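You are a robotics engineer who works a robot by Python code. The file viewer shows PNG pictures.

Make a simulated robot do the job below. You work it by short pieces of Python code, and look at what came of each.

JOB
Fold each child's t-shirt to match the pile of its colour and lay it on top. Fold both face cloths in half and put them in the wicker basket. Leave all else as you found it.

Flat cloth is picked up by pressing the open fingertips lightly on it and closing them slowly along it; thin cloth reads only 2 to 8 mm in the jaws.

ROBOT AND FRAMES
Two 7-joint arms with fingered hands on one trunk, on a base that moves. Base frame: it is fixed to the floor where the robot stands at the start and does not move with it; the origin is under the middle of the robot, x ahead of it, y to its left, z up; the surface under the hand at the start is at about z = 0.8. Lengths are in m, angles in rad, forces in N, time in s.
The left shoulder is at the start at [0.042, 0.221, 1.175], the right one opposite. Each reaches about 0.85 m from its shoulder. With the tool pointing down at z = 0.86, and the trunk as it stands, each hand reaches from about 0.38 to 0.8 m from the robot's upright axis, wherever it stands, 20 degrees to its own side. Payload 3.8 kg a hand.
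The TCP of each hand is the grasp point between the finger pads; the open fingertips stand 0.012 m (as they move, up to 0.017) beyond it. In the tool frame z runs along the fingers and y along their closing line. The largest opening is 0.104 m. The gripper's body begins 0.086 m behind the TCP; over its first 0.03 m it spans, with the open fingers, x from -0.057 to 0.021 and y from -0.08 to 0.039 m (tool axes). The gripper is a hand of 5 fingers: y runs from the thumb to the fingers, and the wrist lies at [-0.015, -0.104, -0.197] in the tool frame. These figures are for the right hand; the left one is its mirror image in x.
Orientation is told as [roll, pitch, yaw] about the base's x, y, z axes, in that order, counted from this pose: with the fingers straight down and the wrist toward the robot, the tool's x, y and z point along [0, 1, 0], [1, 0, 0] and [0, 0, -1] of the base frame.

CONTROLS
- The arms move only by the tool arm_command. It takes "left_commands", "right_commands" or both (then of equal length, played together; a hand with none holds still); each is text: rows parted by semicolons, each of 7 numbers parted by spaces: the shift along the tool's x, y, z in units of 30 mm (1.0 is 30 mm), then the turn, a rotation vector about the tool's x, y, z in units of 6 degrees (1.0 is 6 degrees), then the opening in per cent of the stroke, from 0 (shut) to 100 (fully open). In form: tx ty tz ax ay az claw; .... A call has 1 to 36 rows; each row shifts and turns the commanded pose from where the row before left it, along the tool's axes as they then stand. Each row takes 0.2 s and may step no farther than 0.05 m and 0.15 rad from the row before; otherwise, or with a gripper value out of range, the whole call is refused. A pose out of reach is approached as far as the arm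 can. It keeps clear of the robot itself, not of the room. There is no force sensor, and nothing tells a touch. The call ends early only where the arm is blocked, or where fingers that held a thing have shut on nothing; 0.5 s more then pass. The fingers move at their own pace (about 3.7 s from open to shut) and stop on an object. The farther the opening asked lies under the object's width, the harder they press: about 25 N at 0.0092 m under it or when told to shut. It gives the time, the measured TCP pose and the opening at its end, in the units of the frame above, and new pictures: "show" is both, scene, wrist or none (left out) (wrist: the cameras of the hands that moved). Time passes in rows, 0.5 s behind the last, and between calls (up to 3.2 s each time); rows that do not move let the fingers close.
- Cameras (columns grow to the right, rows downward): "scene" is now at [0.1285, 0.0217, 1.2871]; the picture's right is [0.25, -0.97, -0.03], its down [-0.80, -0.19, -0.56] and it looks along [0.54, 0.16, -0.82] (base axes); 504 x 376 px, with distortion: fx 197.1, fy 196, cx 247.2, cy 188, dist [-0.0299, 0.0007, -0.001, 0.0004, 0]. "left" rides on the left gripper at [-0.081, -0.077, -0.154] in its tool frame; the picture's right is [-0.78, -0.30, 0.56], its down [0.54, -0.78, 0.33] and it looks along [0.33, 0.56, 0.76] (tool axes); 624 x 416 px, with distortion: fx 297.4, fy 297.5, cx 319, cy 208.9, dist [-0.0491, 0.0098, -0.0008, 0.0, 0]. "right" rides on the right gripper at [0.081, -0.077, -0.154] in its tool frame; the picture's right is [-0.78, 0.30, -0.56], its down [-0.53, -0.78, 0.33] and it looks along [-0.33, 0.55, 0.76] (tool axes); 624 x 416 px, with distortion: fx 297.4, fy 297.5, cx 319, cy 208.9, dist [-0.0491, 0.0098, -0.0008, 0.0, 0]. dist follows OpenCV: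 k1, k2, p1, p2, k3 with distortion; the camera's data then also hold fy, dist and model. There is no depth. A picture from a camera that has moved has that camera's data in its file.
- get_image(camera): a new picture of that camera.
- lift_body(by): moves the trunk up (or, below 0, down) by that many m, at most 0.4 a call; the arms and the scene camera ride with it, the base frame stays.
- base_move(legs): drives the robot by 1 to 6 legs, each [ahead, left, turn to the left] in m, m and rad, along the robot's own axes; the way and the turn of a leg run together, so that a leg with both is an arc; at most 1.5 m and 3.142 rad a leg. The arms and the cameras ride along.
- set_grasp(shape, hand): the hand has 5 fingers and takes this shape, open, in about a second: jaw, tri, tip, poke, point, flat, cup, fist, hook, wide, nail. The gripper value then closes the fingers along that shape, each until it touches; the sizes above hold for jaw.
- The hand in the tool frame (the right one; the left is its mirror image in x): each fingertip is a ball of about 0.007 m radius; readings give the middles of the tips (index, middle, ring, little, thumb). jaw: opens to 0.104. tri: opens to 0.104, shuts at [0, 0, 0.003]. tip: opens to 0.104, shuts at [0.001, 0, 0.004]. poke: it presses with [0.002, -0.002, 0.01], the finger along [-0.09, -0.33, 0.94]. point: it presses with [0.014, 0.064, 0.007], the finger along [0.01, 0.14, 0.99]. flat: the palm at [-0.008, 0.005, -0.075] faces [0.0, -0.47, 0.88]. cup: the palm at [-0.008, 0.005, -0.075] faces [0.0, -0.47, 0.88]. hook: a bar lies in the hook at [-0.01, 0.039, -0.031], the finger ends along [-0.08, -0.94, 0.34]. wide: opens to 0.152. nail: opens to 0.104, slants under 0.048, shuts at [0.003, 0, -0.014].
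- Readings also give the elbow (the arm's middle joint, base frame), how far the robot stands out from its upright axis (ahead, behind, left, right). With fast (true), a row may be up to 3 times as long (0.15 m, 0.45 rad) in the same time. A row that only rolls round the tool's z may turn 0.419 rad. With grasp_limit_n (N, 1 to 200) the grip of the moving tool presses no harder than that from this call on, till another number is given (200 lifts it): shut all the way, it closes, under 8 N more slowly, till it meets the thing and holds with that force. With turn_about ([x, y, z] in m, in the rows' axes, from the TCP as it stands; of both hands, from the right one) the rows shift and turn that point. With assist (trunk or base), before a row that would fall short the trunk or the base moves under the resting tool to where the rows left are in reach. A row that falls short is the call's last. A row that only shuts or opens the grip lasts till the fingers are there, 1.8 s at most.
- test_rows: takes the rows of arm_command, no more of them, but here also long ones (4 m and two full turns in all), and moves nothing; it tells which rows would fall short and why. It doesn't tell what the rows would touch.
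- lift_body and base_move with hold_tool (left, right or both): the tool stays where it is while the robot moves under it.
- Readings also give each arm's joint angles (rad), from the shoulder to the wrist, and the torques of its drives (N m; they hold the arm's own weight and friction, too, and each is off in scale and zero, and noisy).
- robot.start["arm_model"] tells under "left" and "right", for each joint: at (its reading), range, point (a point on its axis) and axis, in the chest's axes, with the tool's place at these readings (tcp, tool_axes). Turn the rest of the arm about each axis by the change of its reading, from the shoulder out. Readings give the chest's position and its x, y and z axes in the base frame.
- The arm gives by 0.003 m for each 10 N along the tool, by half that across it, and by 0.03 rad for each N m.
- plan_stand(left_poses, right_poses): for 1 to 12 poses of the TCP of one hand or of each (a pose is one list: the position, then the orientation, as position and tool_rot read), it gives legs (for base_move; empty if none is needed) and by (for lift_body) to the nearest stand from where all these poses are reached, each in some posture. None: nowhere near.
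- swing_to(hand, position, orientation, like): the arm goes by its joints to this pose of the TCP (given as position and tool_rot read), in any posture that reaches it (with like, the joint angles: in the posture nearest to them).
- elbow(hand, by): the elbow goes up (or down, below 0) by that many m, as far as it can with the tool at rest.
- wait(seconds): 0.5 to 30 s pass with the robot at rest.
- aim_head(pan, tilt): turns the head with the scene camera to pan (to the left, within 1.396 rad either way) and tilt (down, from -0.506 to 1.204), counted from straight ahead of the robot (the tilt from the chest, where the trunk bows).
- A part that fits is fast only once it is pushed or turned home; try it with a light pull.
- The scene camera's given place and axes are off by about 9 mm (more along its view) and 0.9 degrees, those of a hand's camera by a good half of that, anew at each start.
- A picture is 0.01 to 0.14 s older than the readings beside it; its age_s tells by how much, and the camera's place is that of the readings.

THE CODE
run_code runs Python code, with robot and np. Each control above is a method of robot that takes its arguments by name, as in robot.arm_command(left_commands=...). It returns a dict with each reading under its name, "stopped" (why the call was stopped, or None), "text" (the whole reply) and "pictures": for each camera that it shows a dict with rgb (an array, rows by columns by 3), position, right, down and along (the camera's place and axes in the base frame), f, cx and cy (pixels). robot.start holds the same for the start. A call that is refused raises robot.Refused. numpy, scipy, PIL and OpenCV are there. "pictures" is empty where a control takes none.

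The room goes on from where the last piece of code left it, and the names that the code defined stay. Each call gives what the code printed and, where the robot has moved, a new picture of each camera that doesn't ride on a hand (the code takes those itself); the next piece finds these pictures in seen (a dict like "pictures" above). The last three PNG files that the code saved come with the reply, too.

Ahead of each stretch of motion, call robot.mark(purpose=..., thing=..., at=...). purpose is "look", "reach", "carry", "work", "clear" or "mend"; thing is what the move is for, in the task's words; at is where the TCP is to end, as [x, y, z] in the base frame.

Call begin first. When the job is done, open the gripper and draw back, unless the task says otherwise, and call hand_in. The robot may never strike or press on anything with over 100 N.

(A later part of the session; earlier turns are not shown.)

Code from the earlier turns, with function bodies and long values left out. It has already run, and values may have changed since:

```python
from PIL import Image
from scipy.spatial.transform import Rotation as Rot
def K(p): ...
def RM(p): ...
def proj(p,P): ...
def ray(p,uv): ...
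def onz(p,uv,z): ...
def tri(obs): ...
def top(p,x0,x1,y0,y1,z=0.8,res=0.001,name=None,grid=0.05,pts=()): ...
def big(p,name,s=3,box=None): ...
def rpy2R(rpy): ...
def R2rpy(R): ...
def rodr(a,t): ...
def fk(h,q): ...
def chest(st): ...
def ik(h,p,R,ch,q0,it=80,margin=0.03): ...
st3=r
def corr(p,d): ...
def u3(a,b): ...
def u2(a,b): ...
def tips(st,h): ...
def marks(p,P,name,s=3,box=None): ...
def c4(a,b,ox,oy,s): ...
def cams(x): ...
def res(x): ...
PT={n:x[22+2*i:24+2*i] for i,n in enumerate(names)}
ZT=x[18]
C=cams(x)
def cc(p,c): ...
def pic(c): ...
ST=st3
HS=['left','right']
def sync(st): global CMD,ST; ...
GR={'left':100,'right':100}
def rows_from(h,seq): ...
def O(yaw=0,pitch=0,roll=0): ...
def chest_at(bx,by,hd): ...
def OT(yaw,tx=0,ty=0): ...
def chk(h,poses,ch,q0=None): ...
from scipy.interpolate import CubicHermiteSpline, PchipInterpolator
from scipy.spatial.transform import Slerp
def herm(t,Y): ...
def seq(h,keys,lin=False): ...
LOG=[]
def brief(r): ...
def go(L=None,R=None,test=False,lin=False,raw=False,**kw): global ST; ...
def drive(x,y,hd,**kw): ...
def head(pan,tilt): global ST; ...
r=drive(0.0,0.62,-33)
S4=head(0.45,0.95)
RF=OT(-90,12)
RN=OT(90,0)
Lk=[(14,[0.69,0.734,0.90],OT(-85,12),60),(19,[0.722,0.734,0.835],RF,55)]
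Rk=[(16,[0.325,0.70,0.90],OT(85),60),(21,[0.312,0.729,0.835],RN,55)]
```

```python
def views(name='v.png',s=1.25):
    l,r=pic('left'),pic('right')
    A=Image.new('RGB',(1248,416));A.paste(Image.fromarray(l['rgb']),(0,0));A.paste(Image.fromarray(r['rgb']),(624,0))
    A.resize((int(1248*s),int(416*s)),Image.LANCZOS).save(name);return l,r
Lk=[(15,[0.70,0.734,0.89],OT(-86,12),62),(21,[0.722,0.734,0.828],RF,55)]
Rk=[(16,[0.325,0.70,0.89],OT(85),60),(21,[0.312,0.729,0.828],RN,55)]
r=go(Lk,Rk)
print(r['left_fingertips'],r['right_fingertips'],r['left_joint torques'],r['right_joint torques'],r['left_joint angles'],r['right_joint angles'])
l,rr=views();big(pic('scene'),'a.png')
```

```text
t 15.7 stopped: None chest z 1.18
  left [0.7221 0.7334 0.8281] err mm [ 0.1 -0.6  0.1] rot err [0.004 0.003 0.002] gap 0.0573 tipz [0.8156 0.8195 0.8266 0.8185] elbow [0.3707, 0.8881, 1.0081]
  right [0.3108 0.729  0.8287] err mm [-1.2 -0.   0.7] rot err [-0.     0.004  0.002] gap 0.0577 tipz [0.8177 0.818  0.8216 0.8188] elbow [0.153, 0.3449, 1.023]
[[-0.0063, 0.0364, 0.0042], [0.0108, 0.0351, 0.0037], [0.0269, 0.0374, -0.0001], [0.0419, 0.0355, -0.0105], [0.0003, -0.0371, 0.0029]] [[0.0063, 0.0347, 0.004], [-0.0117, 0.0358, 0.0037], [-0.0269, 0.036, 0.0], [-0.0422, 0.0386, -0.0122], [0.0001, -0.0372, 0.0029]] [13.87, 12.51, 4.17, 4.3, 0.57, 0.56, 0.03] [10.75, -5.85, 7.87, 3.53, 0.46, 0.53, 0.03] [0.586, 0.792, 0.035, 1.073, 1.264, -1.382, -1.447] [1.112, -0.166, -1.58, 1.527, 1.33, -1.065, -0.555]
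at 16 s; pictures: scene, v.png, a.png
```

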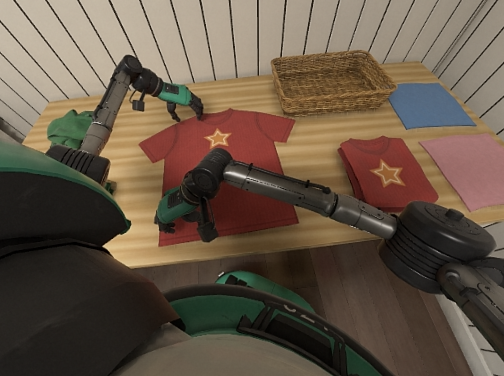

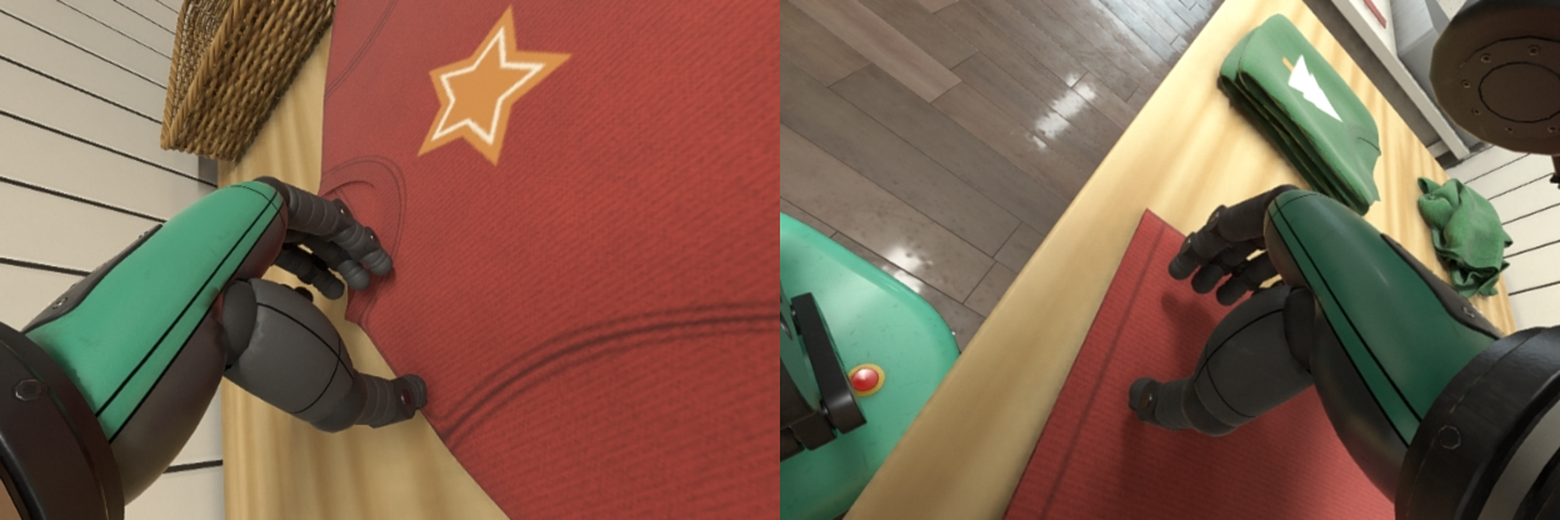

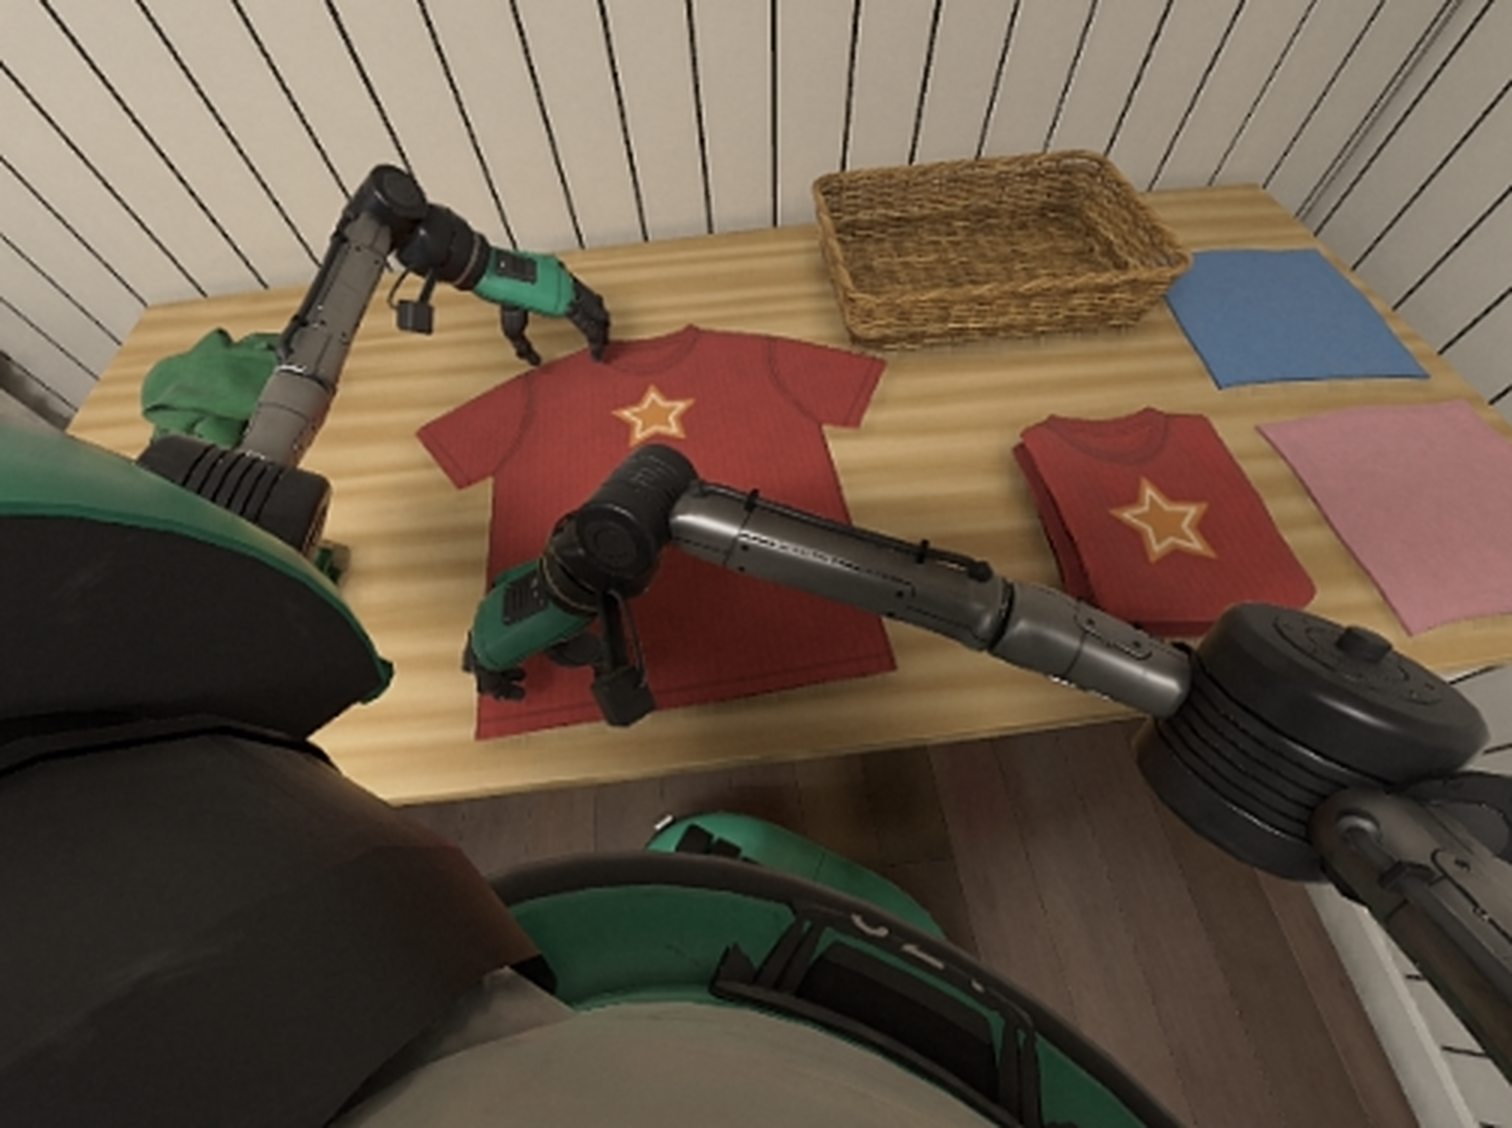

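```python
RF=OT(-90,12,-2.0);RN=OT(90,0,0.7)
r=go([(4,[0.720,0.734,0.811],RF,55)],[(4,[0.312,0.729,0.811],RN,55)])
def fing(r): print(r['left_fingertips'],r['right_fingertips'],r['left_joint torques'],r['right_joint torques'],sep='\n')
fing(r)
l,rr=views()
```

```text
t 16.9 stopped: None chest z 1.1802
  left [0.7203 0.7339 0.8132] err mm [ 0.3 -0.1  2.2] rot err [ 0.002 -0.001 -0.002] gap 0.0573 tipz [0.8024 0.806  0.8132 0.8022] elbow [0.3681, 0.8869, 1.0019]
  right [0.3106 0.7286 0.8124] err mm [-1.4 -0.4  1.4] rot err [-0.005  0.002  0.002] gap 0.0577 tipz [0.8017 0.8019 0.8056 0.8022] elbow [0.1479, 0.3459, 1.0161]
[[-0.0061, 0.0355, 0.0038], [0.0108, 0.0351, 0.0037], [0.0269, 0.0374, -0.0001], [0.0419, 0.0355, -0.0105], [0.0003, -0.0371, 0.0029]]
[[0.0063, 0.0347, 0.004], [-0.0117, 0.0358, 0.0037], [-0.0269, 0.036, 0.0], [-0.0422, 0.0386, -0.0122], [0.0001, -0.0372, 0.0029]]
[11.26, 10.53, 3.04, 3.39, 0.38, 0.07, -0.06]
[10.99, -6.42, 6.9, 3.29, 0.52, 0.26, 0.02]
at 17 s; pictures: scene, v.png
```

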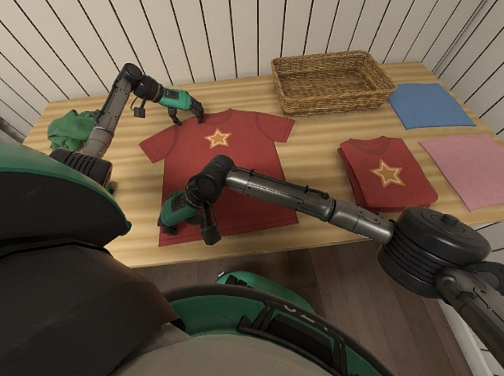

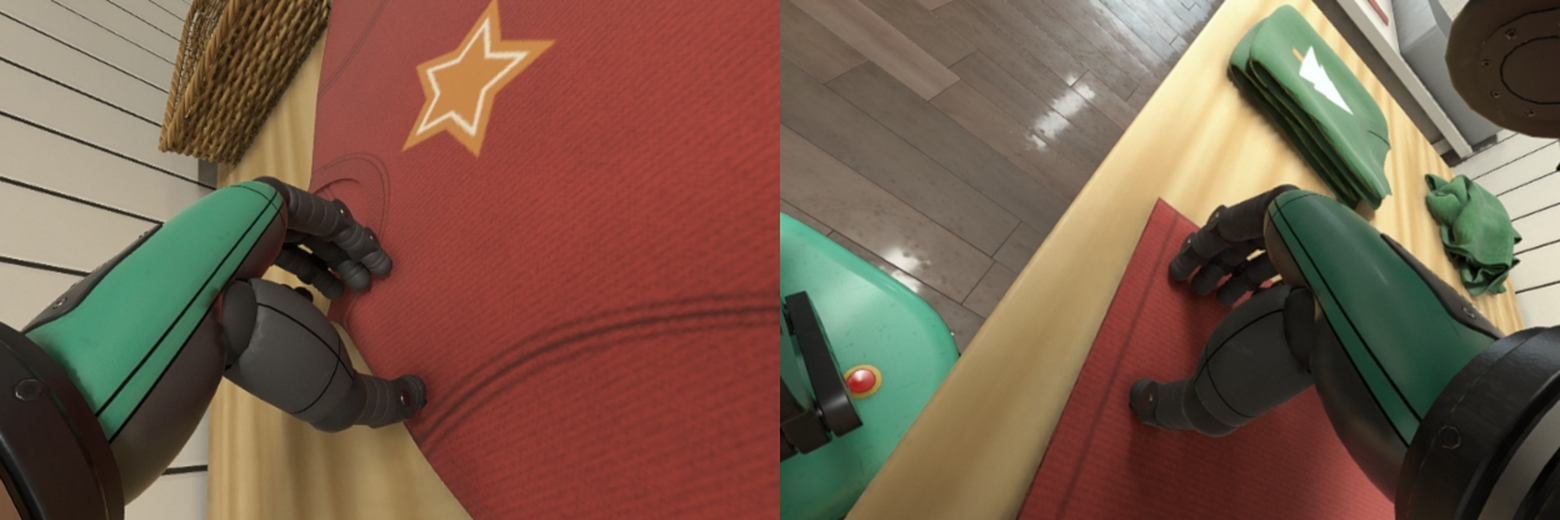

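```python
robot.mark(purpose='work',thing='red t-shirt',at=[0.72,0.712,0.811])
r=go([(1,[0.720,0.734,0.811],RF,55),(14,[0.720,0.712,0.811],RF,0),(16,None,None,0)],[(1,[0.312,0.729,0.809],RN,55),(14,[0.312,0.707,0.809],RN,0),(16,None,None,0)],lin=True)
fing(r)
l,rr=views();big(pic('scene'),'a.png',5,(100,60,330,270))
```

```text
t 20.6 stopped: None chest z 1.1801
  left [0.7193 0.7122 0.8138] err mm [-0.7  0.2  2.8] rot err [-0.001 -0.001 -0.002] gap 0.0081 tipz [0.802  0.8067 0.8131 0.8068] elbow [0.3689, 0.878, 0.999]
  right [0.3108 0.707  0.8111] err mm [-1.2  0.   2.1] rot err [ 0.006 -0.002  0.002] gap 0.0081 tipz [0.8001 0.8015 0.8035 0.8035] elbow [0.1409, 0.327, 1.013]
[[-0.0056, 0.0126, 0.0042], [0.0112, 0.0125, 0.003], [0.0273, 0.0073, -0.0003], [0.0432, 0.0101, -0.0119], [-0.0022, -0.0024, -0.0006]]
[[0.0061, 0.012, 0.0042], [-0.0105, 0.0109, 0.0028], [-0.028, 0.0081, 0.0008], [-0.0424, 0.009, -0.0117], [0.0012, -0.0026, 0.0006]]
[11.81, 9.47, 2.5, 3.16, 0.2, 0.44, -0.07]
[10.78, -5.33, 6.08, 2.45, 0.26, 0.01, -0.01]
at 21 s; pictures: scene, v.png, a.png
```

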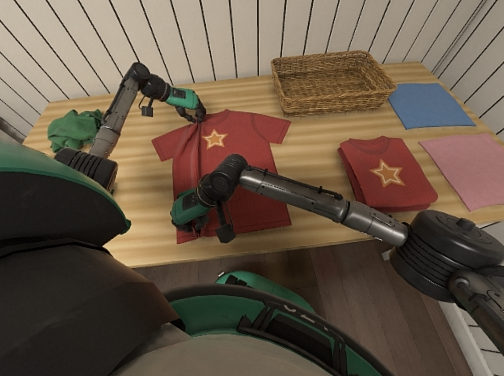

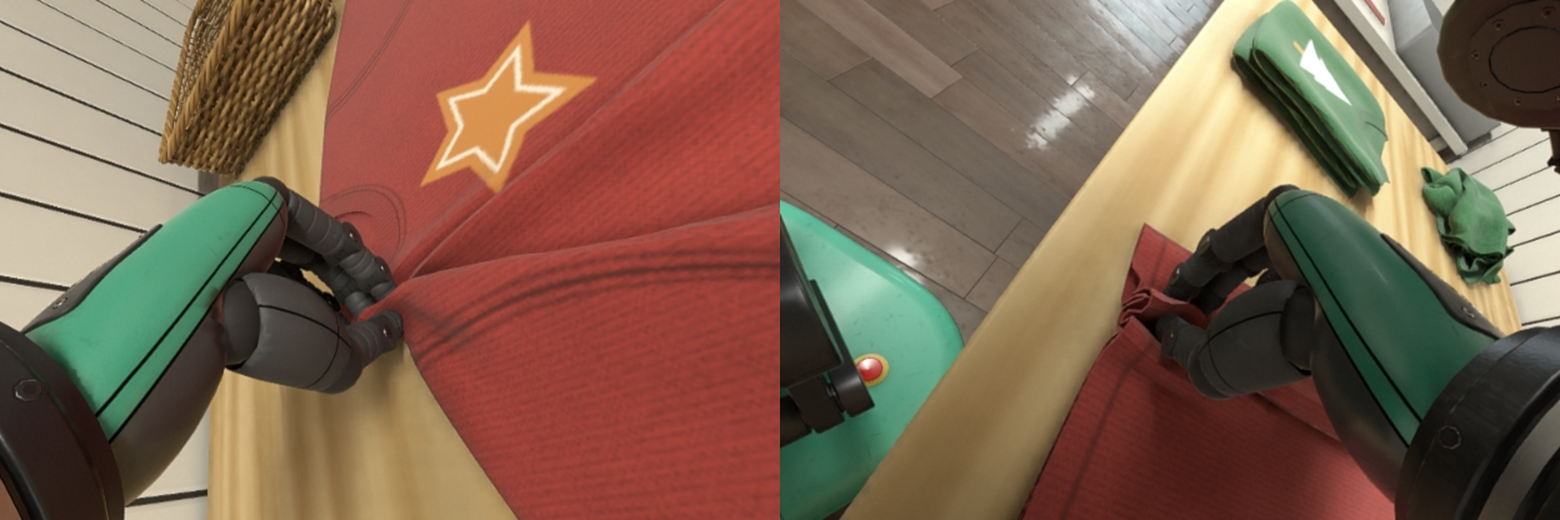

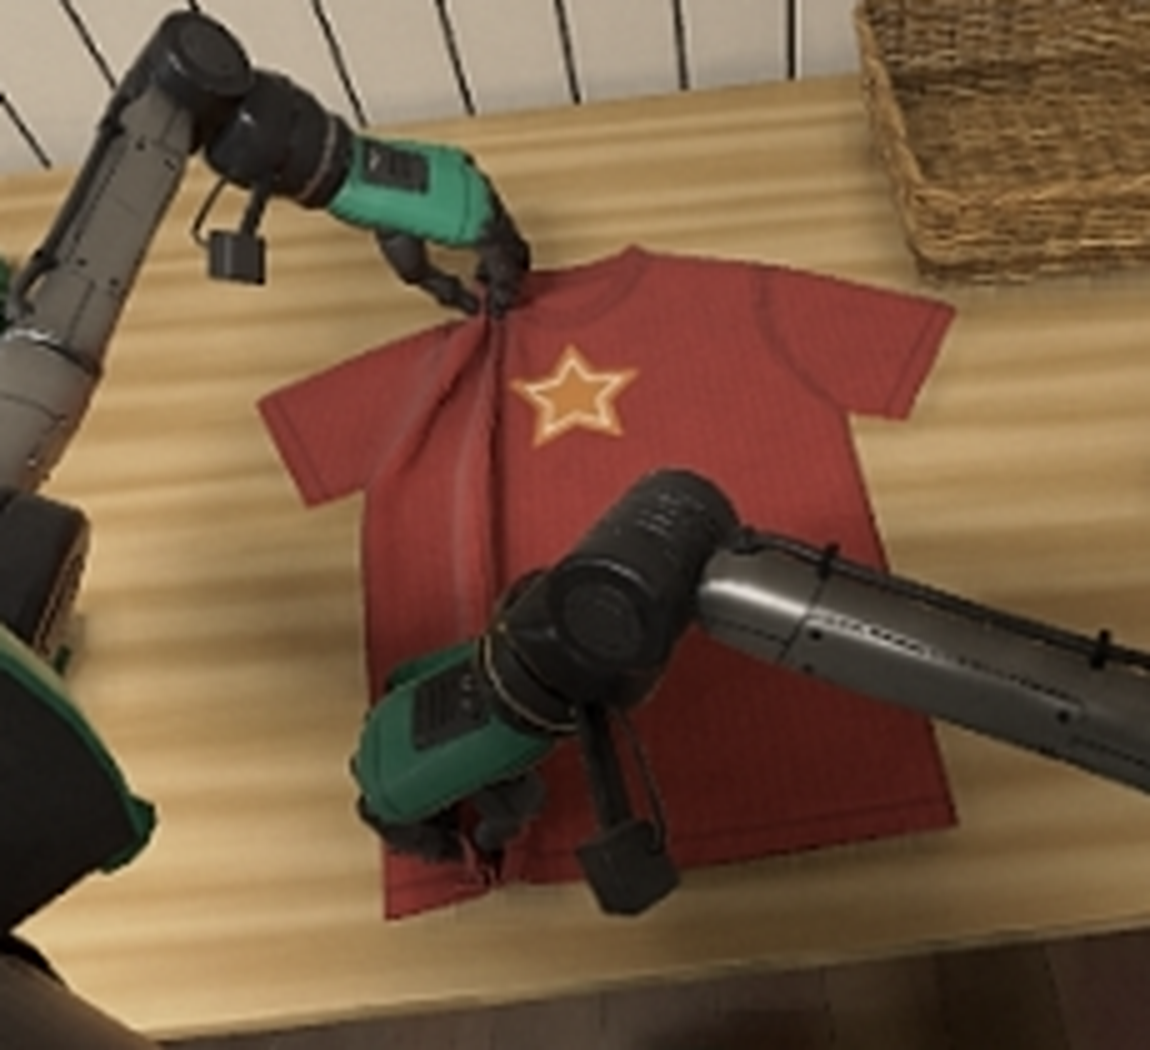

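```python
robot.mark(purpose='work',thing='red t-shirt',at=[0.723,0.545,0.985])
r=go([(3,[0.721,0.700,0.835],RF,0),(12,[0.723,0.545,0.985],RF,0)],[(3,[0.311,0.695,0.835],RN,0),(12,[0.309,0.540,0.985],RN,0)])
l,rr=views();big(pic('scene'),'a.png',5,(100,20,380,270))
```

```text
t 23.7 stopped: None chest z 1.1791
  left [0.7233 0.5442 0.9848] err mm [ 0.3 -0.8 -0.2] rot err [ 0.002 -0.    -0.004] gap 0.007 tipz [0.9729 0.9774 0.9837 0.9775] elbow [0.423, 0.79, 1.054]
  right [0.3086 0.5396 0.9855] err mm [-0.4 -0.4  0.5] rot err [0.002 0.    0.   ] gap 0.007 tipz [0.9746 0.9759 0.9778 0.9791] elbow [0.103, 0.2092, 1.0831]
at 24 s; pictures: scene, v.png, a.png
```

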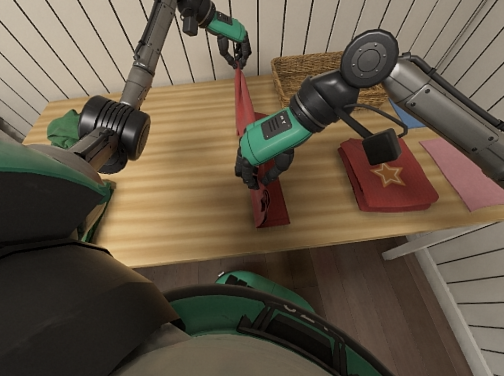

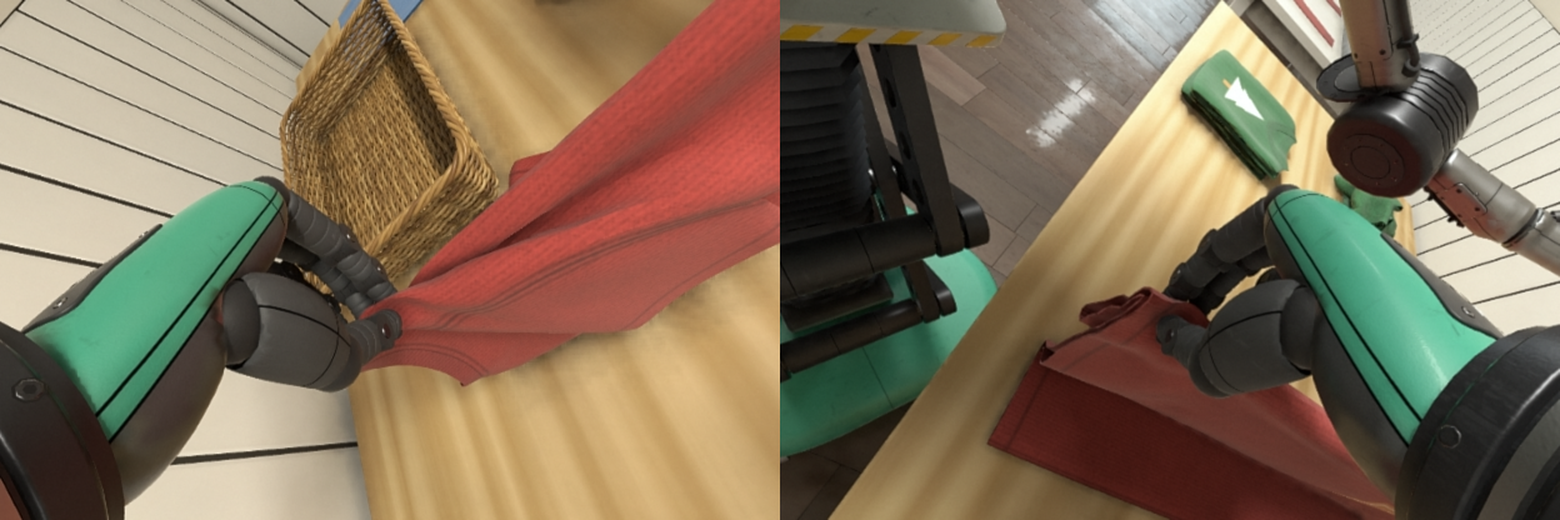

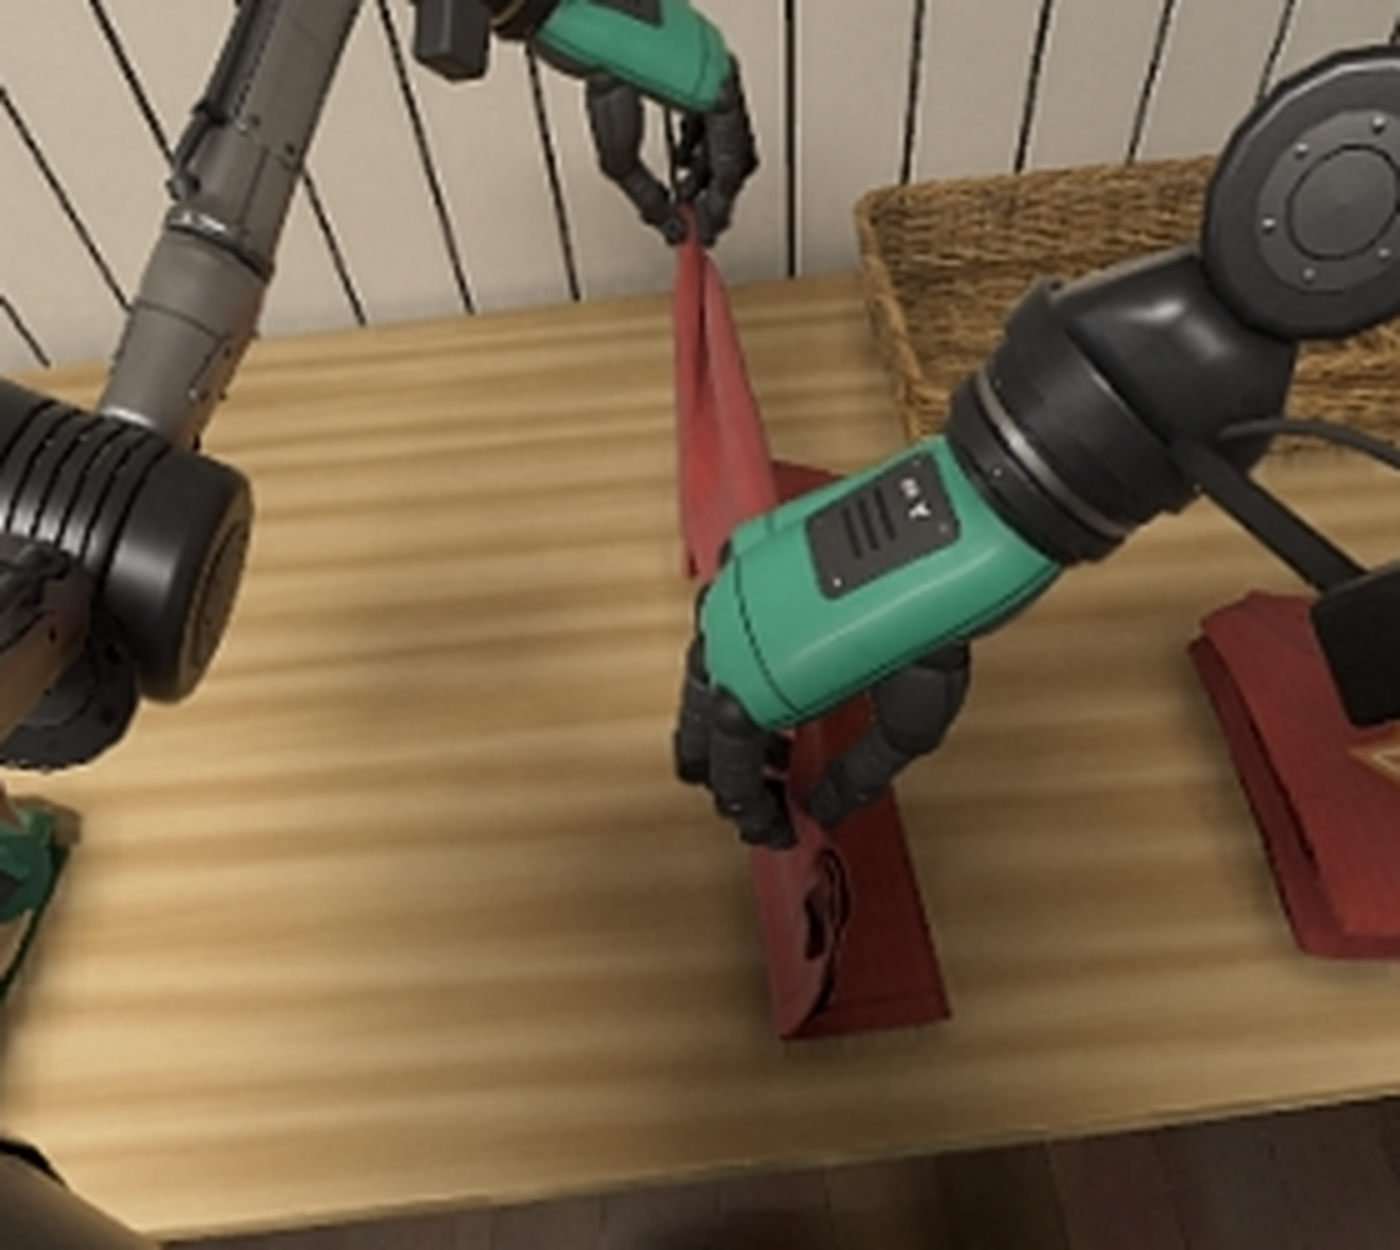

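```python
robot.mark(purpose='work',thing='red t-shirt',at=[0.722,0.725,0.82])
prof=[(2,0.560,0.968),(6,0.605,0.920),(10,0.645,0.872),(13,0.685,0.842),(17,0.725,0.821)]
r=go([(n,[0.723,y,z],RF,0) for n,y,z in prof],[(n,[0.309,y-0.005,z],RN,0) for n,y,z in prof])
l,rr=views();big(pic('scene'),'a.png',5,(100,60,330,270))
```

```text
t 28.3 stopped: None chest z 1.1793
  left [0.7234 0.7248 0.8199] err mm [ 0.4 -0.2 -1.1] rot err [-0.     0.001 -0.004] gap 0.007 tipz [0.808  0.8125 0.8188 0.8126] elbow [0.3711, 0.883, 1.0038]
  right [0.3085 0.7198 0.8213] err mm [-0.5 -0.2  0.3] rot err [-0.003 -0.002  0.001] gap 0.007 tipz [0.8103 0.8116 0.8136 0.8149] elbow [0.1451, 0.3371, 1.0142]
at 29 s; pictures: scene, v.png, a.png
```

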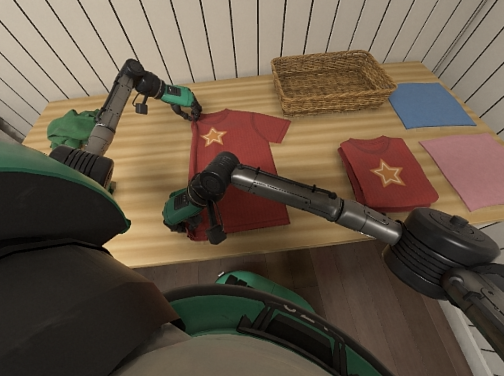

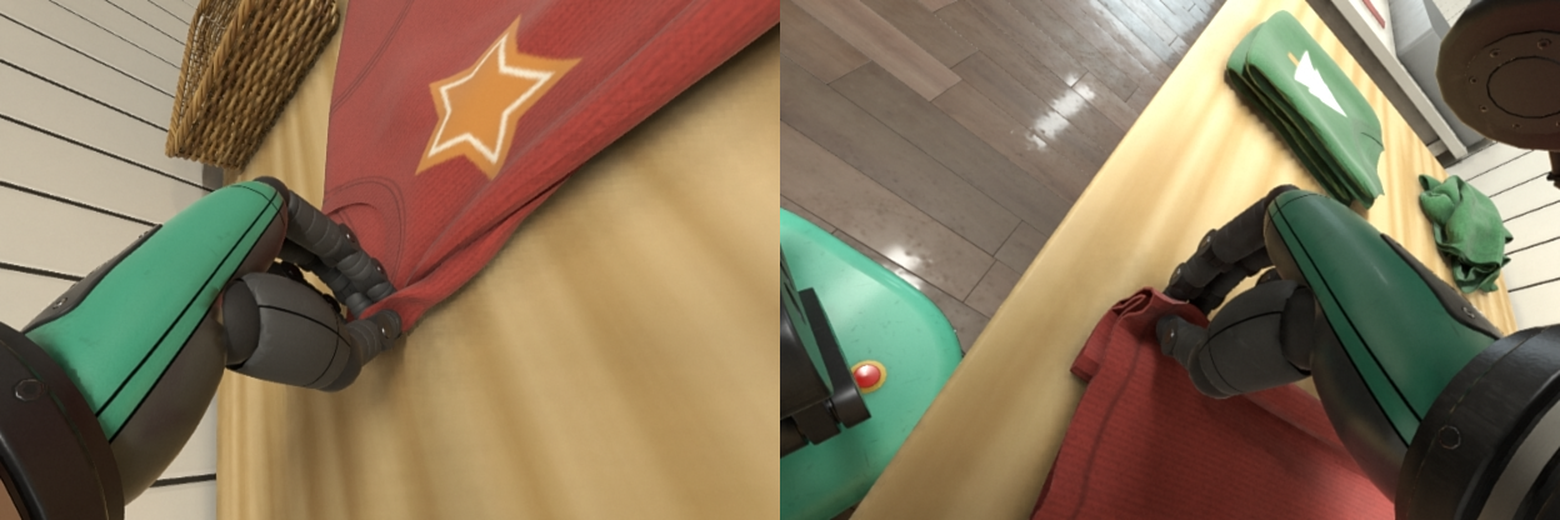

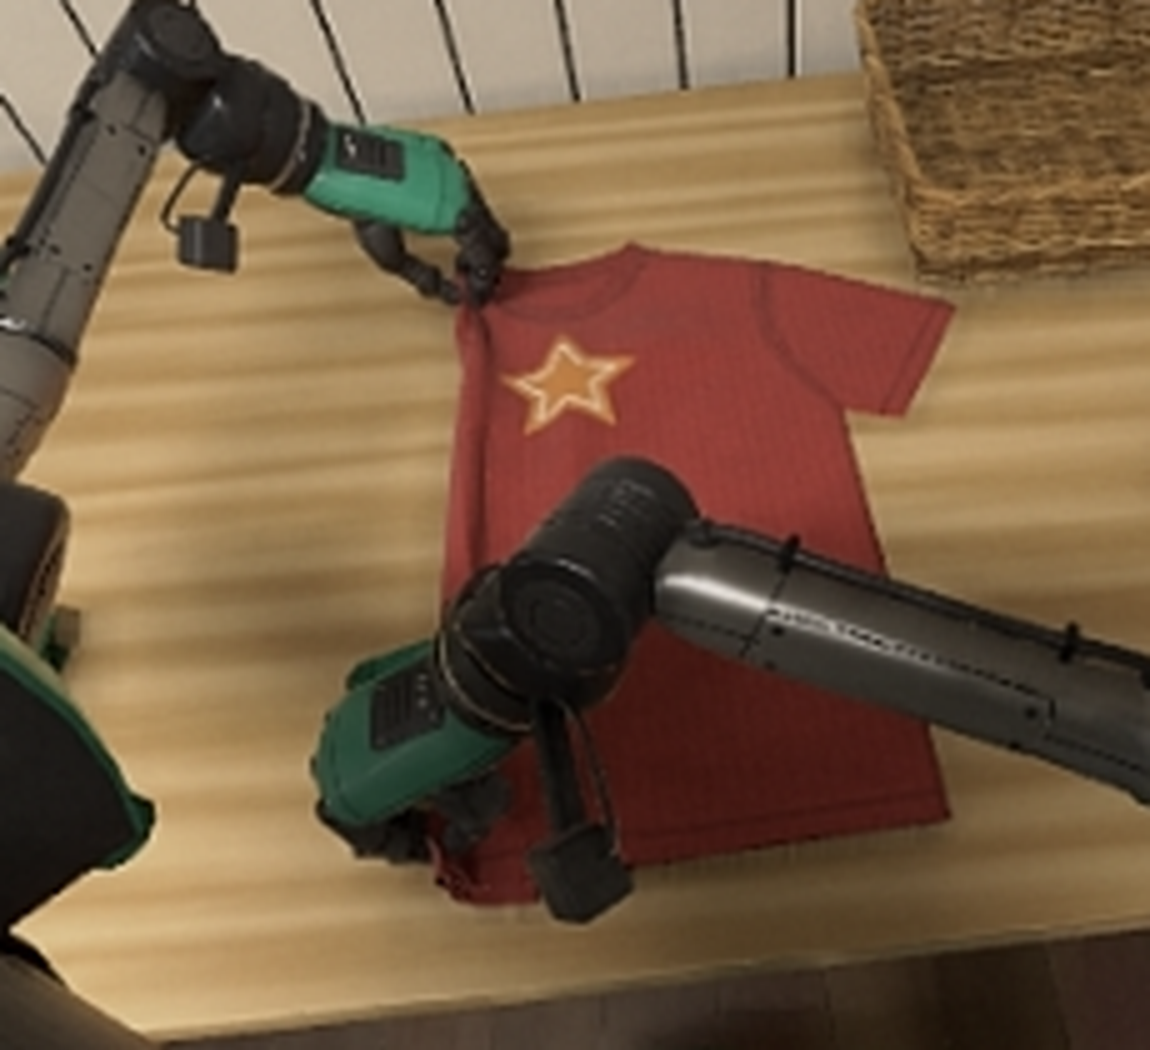

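```python
robot.mark(purpose='clear',thing='red t-shirt',at=[0.72,0.56,0.90])
r=go([(7,[0.723,0.739,0.821],RF,38),(11,[0.723,0.742,0.865],RF,42),(19,[0.725,0.56,0.90],RF,42)],[(7,[0.309,0.734,0.821],RN,38),(11,[0.309,0.737,0.865],RN,42),(19,[0.312,0.55,0.90],RN,42)])
l,rr=views();S=pic('scene');top(S,0.2,0.85,0.3,0.9,z=ZT+0.003,name='a.png',res=0.0006)
```

```text
t 32.9 stopped: None chest z 1.1791
  left [0.7253 0.5589 0.9   ] err mm [ 0.3 -1.1  0. ] rot err [ 0.002  0.001 -0.004] gap 0.0437 tipz [0.8894 0.8925 0.9002 0.8895] elbow [0.4059, 0.802, 1.0231]
  right [0.3113 0.5499 0.9011] err mm [-0.7 -0.1  1.1] rot err [-0.     0.002  0.002] gap 0.0433 tipz [0.8901 0.8901 0.894  0.8911] elbow [0.093, 0.2148, 1.0548]
at 33 s; pictures: scene, v.png, a.png
```

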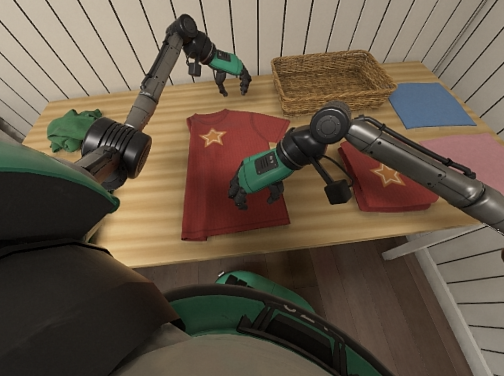

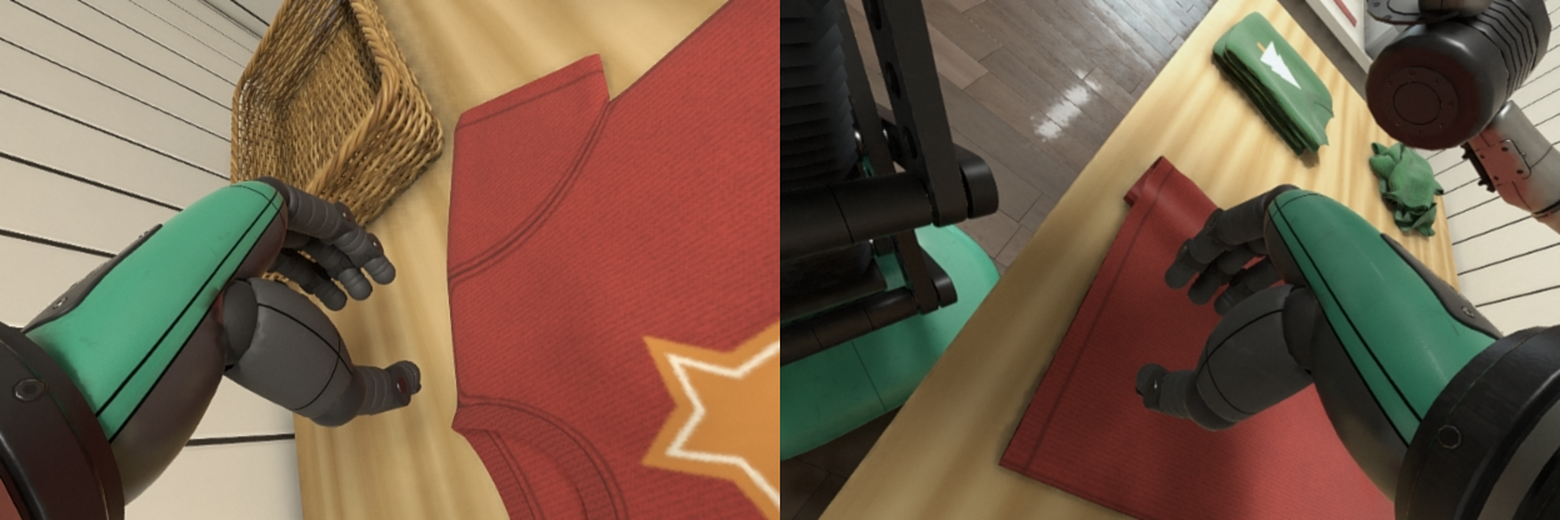

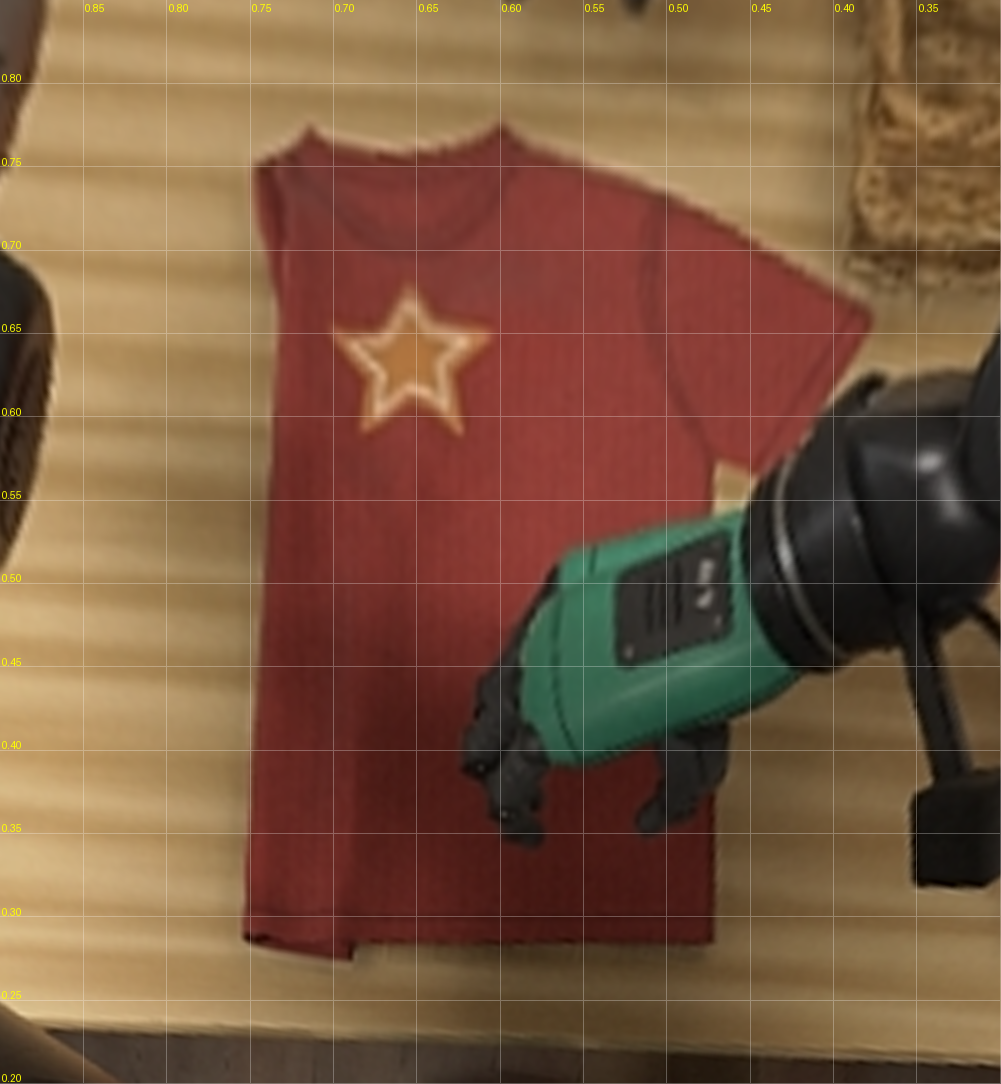

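```python
robot.mark(purpose='reach',thing='red t-shirt',at=[0.72,0.553,0.811])
r=go([(5,[0.720,0.552,0.828],RF,42),(8,[0.720,0.552,0.811],RF,42)],[(5,[0.315,0.551,0.828],RN,42),(8,[0.315,0.551,0.8095],RN,42)])
fing(r)
```

```text
t 34.9 stopped: None chest z 1.1794
  left [0.7204 0.5512 0.8143] err mm [ 0.4 -0.8  3.3] rot err [-0.    -0.003 -0.001] gap 0.044 tipz [0.8044 0.807  0.8146 0.8033] elbow [0.392, 0.792, 1.0009]
  right [0.3146 0.5516 0.8137] err mm [-0.4  0.6  4.2] rot err [-0.002 -0.002  0.003] gap 0.0448 tipz [0.8026 0.8027 0.8066 0.8044] elbow [0.081, 0.23, 1.0201]
[[-0.0064, 0.0286, 0.0026], [0.0106, 0.0293, 0.0037], [0.0266, 0.029, -0.0007], [0.0429, 0.0307, -0.0126], [0.0011, -0.0302, 0.0032]]
[[0.0059, 0.0284, 0.0044], [-0.0107, 0.0278, 0.0043], [-0.0283, 0.0285, 0.0004], [-0.0424, 0.031, -0.0128], [-0.0011, -0.03, 0.002]]
[15.5, 5.91, 2.32, 3.61, 0.23, 0.37, 0.03]
[10.96, -1.94, 4.0, 1.51, 0.08, -0.04, -0.02]
at 35 s; pictures: scene
```

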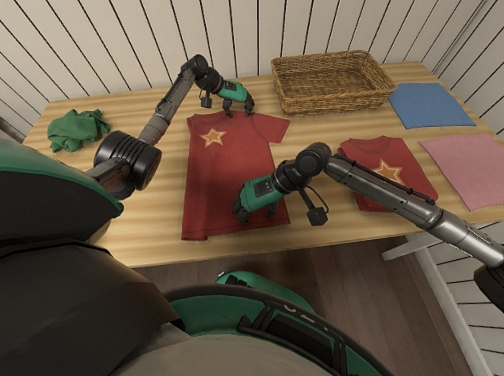

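```python
robot.mark(purpose='work',thing='red t-shirt',at=[0.723,0.738,0.978])
r=go([(10,[0.720,0.577,0.8118],RF,0),(12,None,None,0)],[(10,[0.315,0.568,0.811],RN,0),(12,None,None,0)],lin=True)
if min(r['left_finger_gap'],r['right_finger_gap'])>0.003:
    r=go([(3,[0.721,0.590,0.835],RF,0),(12,[0.722,0.738,0.976],RF,0)],[(3,[0.314,0.581,0.835],RN,0),(12,[0.313,0.732,0.976],RN,0)])
l,rr=views();big(pic('scene'),'a.png',5,(60,20,340,270))
```

```text
t 38.0 stopped: None chest z 1.1794
  left [0.7195 0.576  0.8132] err mm [-0.5 -1.   1.4] rot err [-0.002 -0.001 -0.004] gap 0.0059 tipz [0.8032 0.8071 0.8115 0.807 ] elbow [0.3879, 0.809, 0.9972]
  right [0.314  0.5677 0.8122] err mm [-1.  -0.3  1.2] rot err [0.002 0.002 0.002] gap 0.0033 tipz [0.8029 0.8029 0.8044 0.8073] elbow [0.0893, 0.2371, 1.0202]
t 39.2 stopped: stopped in row 4 (right hand): the held thing left the tool; the commanded pose is now the measured one chest z 1.1794
  left [0.7205 0.5926 0.8379] err mm [  -1.5 -145.4 -138.1] rot err [-0.    -0.001 -0.004] gap 0.0059 tipz [0.8276 0.8318 0.8362 0.8317] elbow [0.3889, 0.822, 1.0011]
  right [0.3128 0.5839 0.8396] err mm [  -0.2 -148.1 -136.4] rot err [-0.002  0.002  0.002] gap 0.0 tipz [0.8282 0.8301 0.8327 0.8321] elbow [0.099, 0.2409, 1.0271]
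time: 39.2
left_position: [0.7205, 0.5926, 0.8379]
left_tool_rot: [0.211, -0.035, -1.578]
left_finger_gap: 0.0059
left_shape: jaw
left_fingertips: [[-0.0019, 0.0101, 0.0033], [0.0108, 0.0059, 0.0016], [0.0263, 0.0046, 0.0004], [0.0425, 0.006, -0.0118], [0.001, -0.0026, -0.0007]]
left_joint angles: [0.766, 0.609, -0.147, 1.079, 1.134, -1.293, -1.258]
left_joint torques: [17.78, 8.15, 3.85, 4.49, 0.55, 0.6, 0.0]
left_elbow: [0.3889, 0.822, 1.0011]
right_position: [0.3128, 0.5839, 0.8396]
right_tool_rot: [0.002, -0.01, 1.573]
right_finger_gap: 0.0
right_shape: jaw
right_fingertips: [[0.0075, 0.0039, 0.0045], [-0.0113, 0.0015, 0.0025], [-0.0277, 0.0013, -0.0001], [-0.0423, 0.0038, -0.013], [-0.0009, 0.0053, 0.0006]]
right_joint angles: [1.138, 0.234, -1.454, 1.749, 1.491, -1.147, -0.775]
right_joint torques: [13.27, -3.56, 7.76, 3.13, 0.65, 0.32, 0.0]
right_elbow: [0.099, 0.2409, 1.0271]
left joints allow a turn about the tool's z of: [0.698, -2.269]
right joints allow a turn about the tool's z of: [2.094, -2.269]
trunk travel left (down, up): [-0.251, 0.205]
robot x, y, heading: [0.0016, 0.6214, -0.587]
stands out: [0.67, 0.37, 0.52, 0.36]
chest position: [0.001, 0.6183, 1.1794]
chest axes: [[0.8282, -0.5493, -0.1114], [0.5527, 0.8334, -0.0004], [0.093, -0.0612, 0.9938]]
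head pan, tilt: [0.449, 0.948]
stopped in row 4 (right hand): the held thing left the tool; the commanded pose is now the measured one
at 40 s; pictures: scene, v.png, a.png
```

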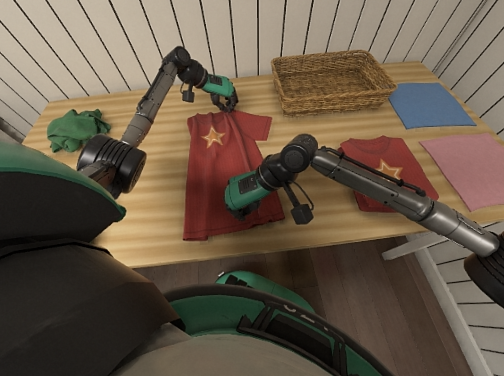

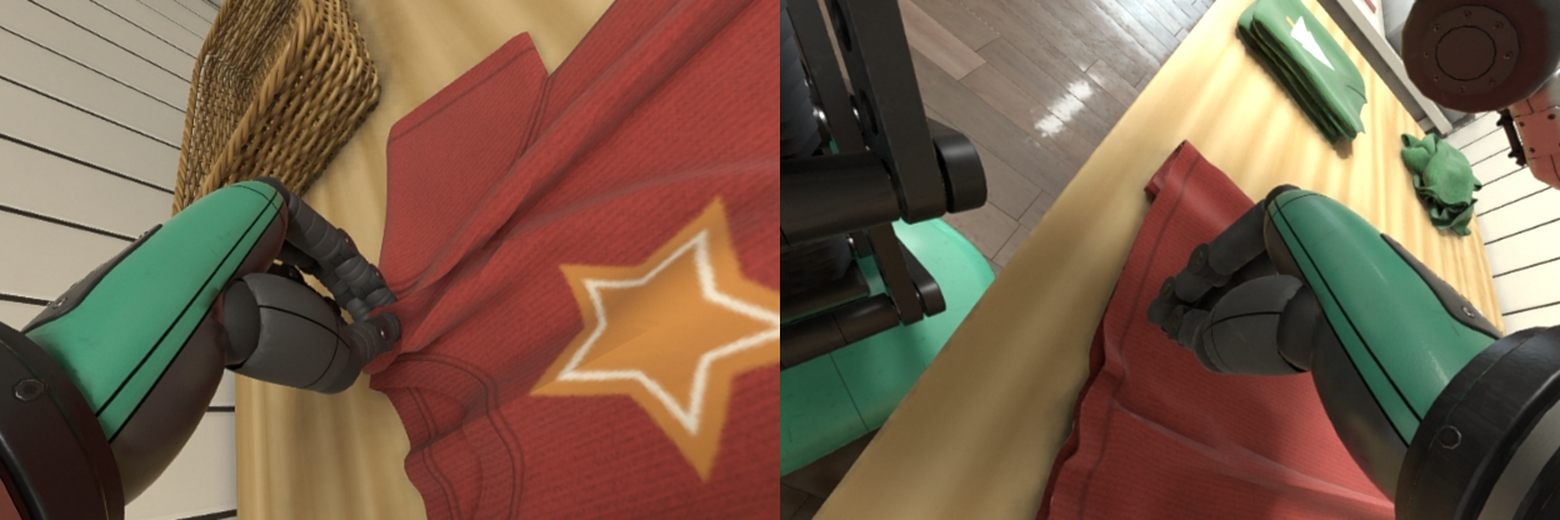

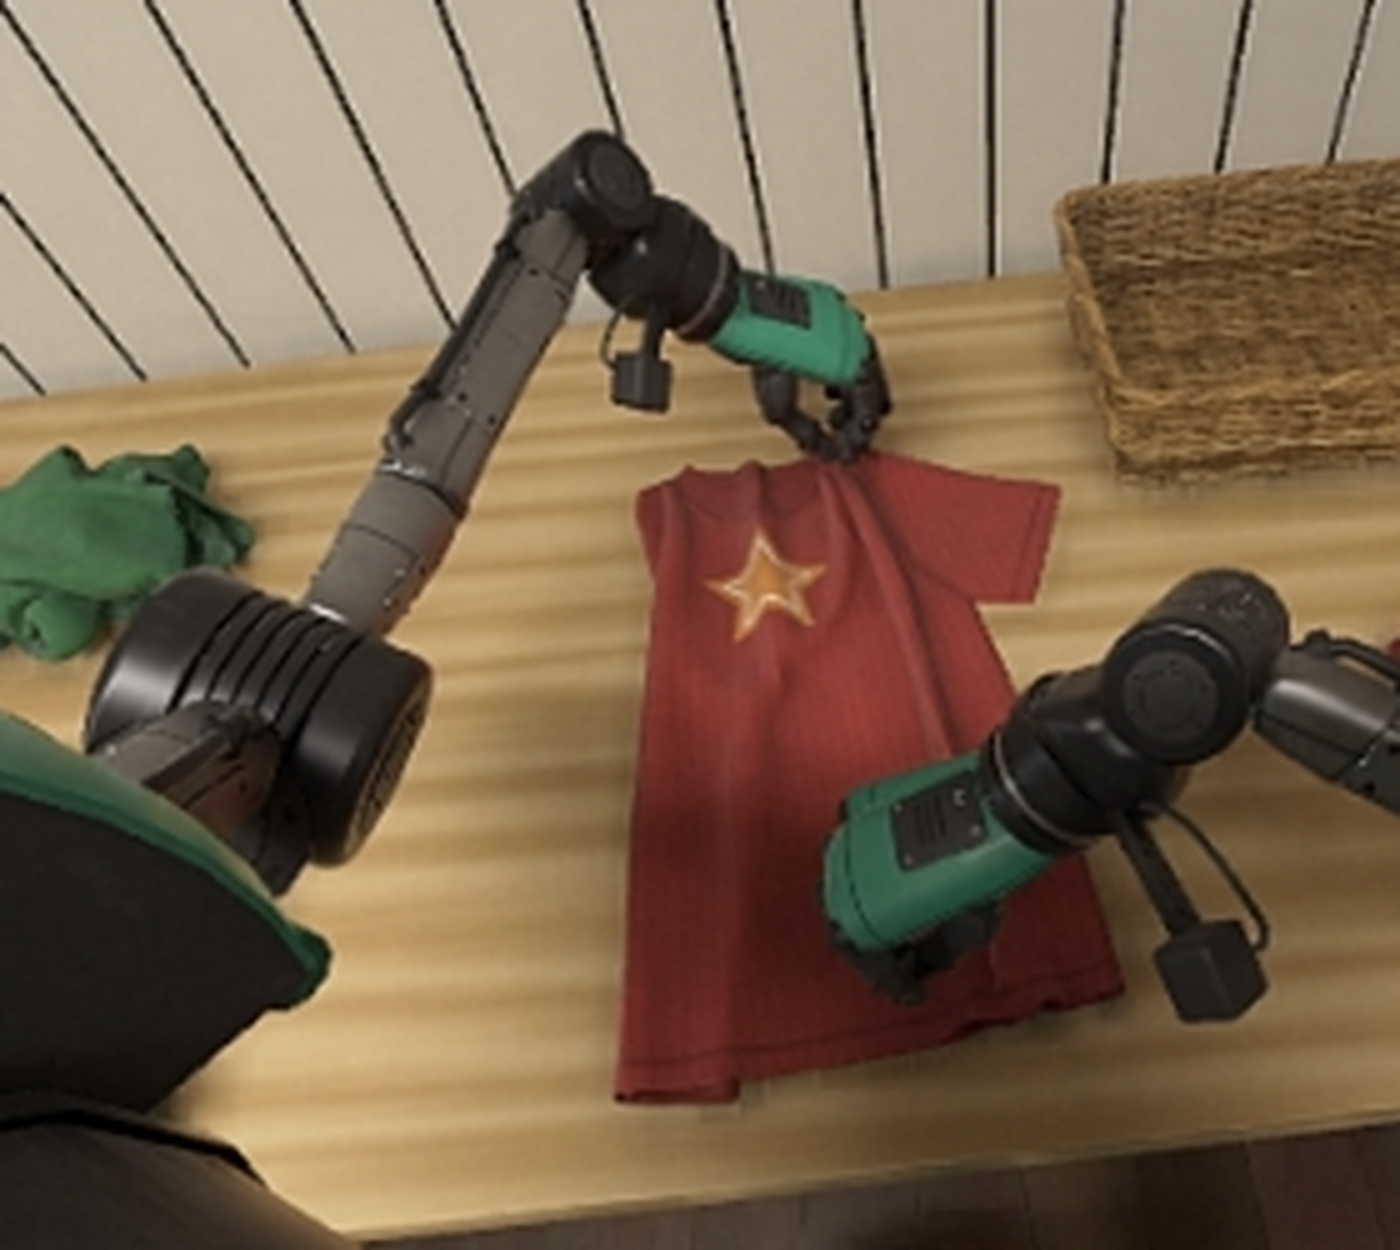

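```python
S=pic('scene');top(S,0.2,0.5,0.4,0.8,z=ZT+0.003,name='a.png',res=0.0005)
top(rr,0.2,0.5,0.4,0.8,z=ZT+0.003,name='b.png',res=0.0005)
def side(names,out):
    I=[Image.open(n) for n in names];A=Image.new('RGB',(sum(i.size[0] for i in I),max(i.size[1] for i in I)));x=0
    for i in I:A.paste(i,(x,0));x+=i.size[0]
    A.save(out)
side(['a.png','b.png'],'a.png')
```

```text
at 40 s; pictures: b.png, a.png
```

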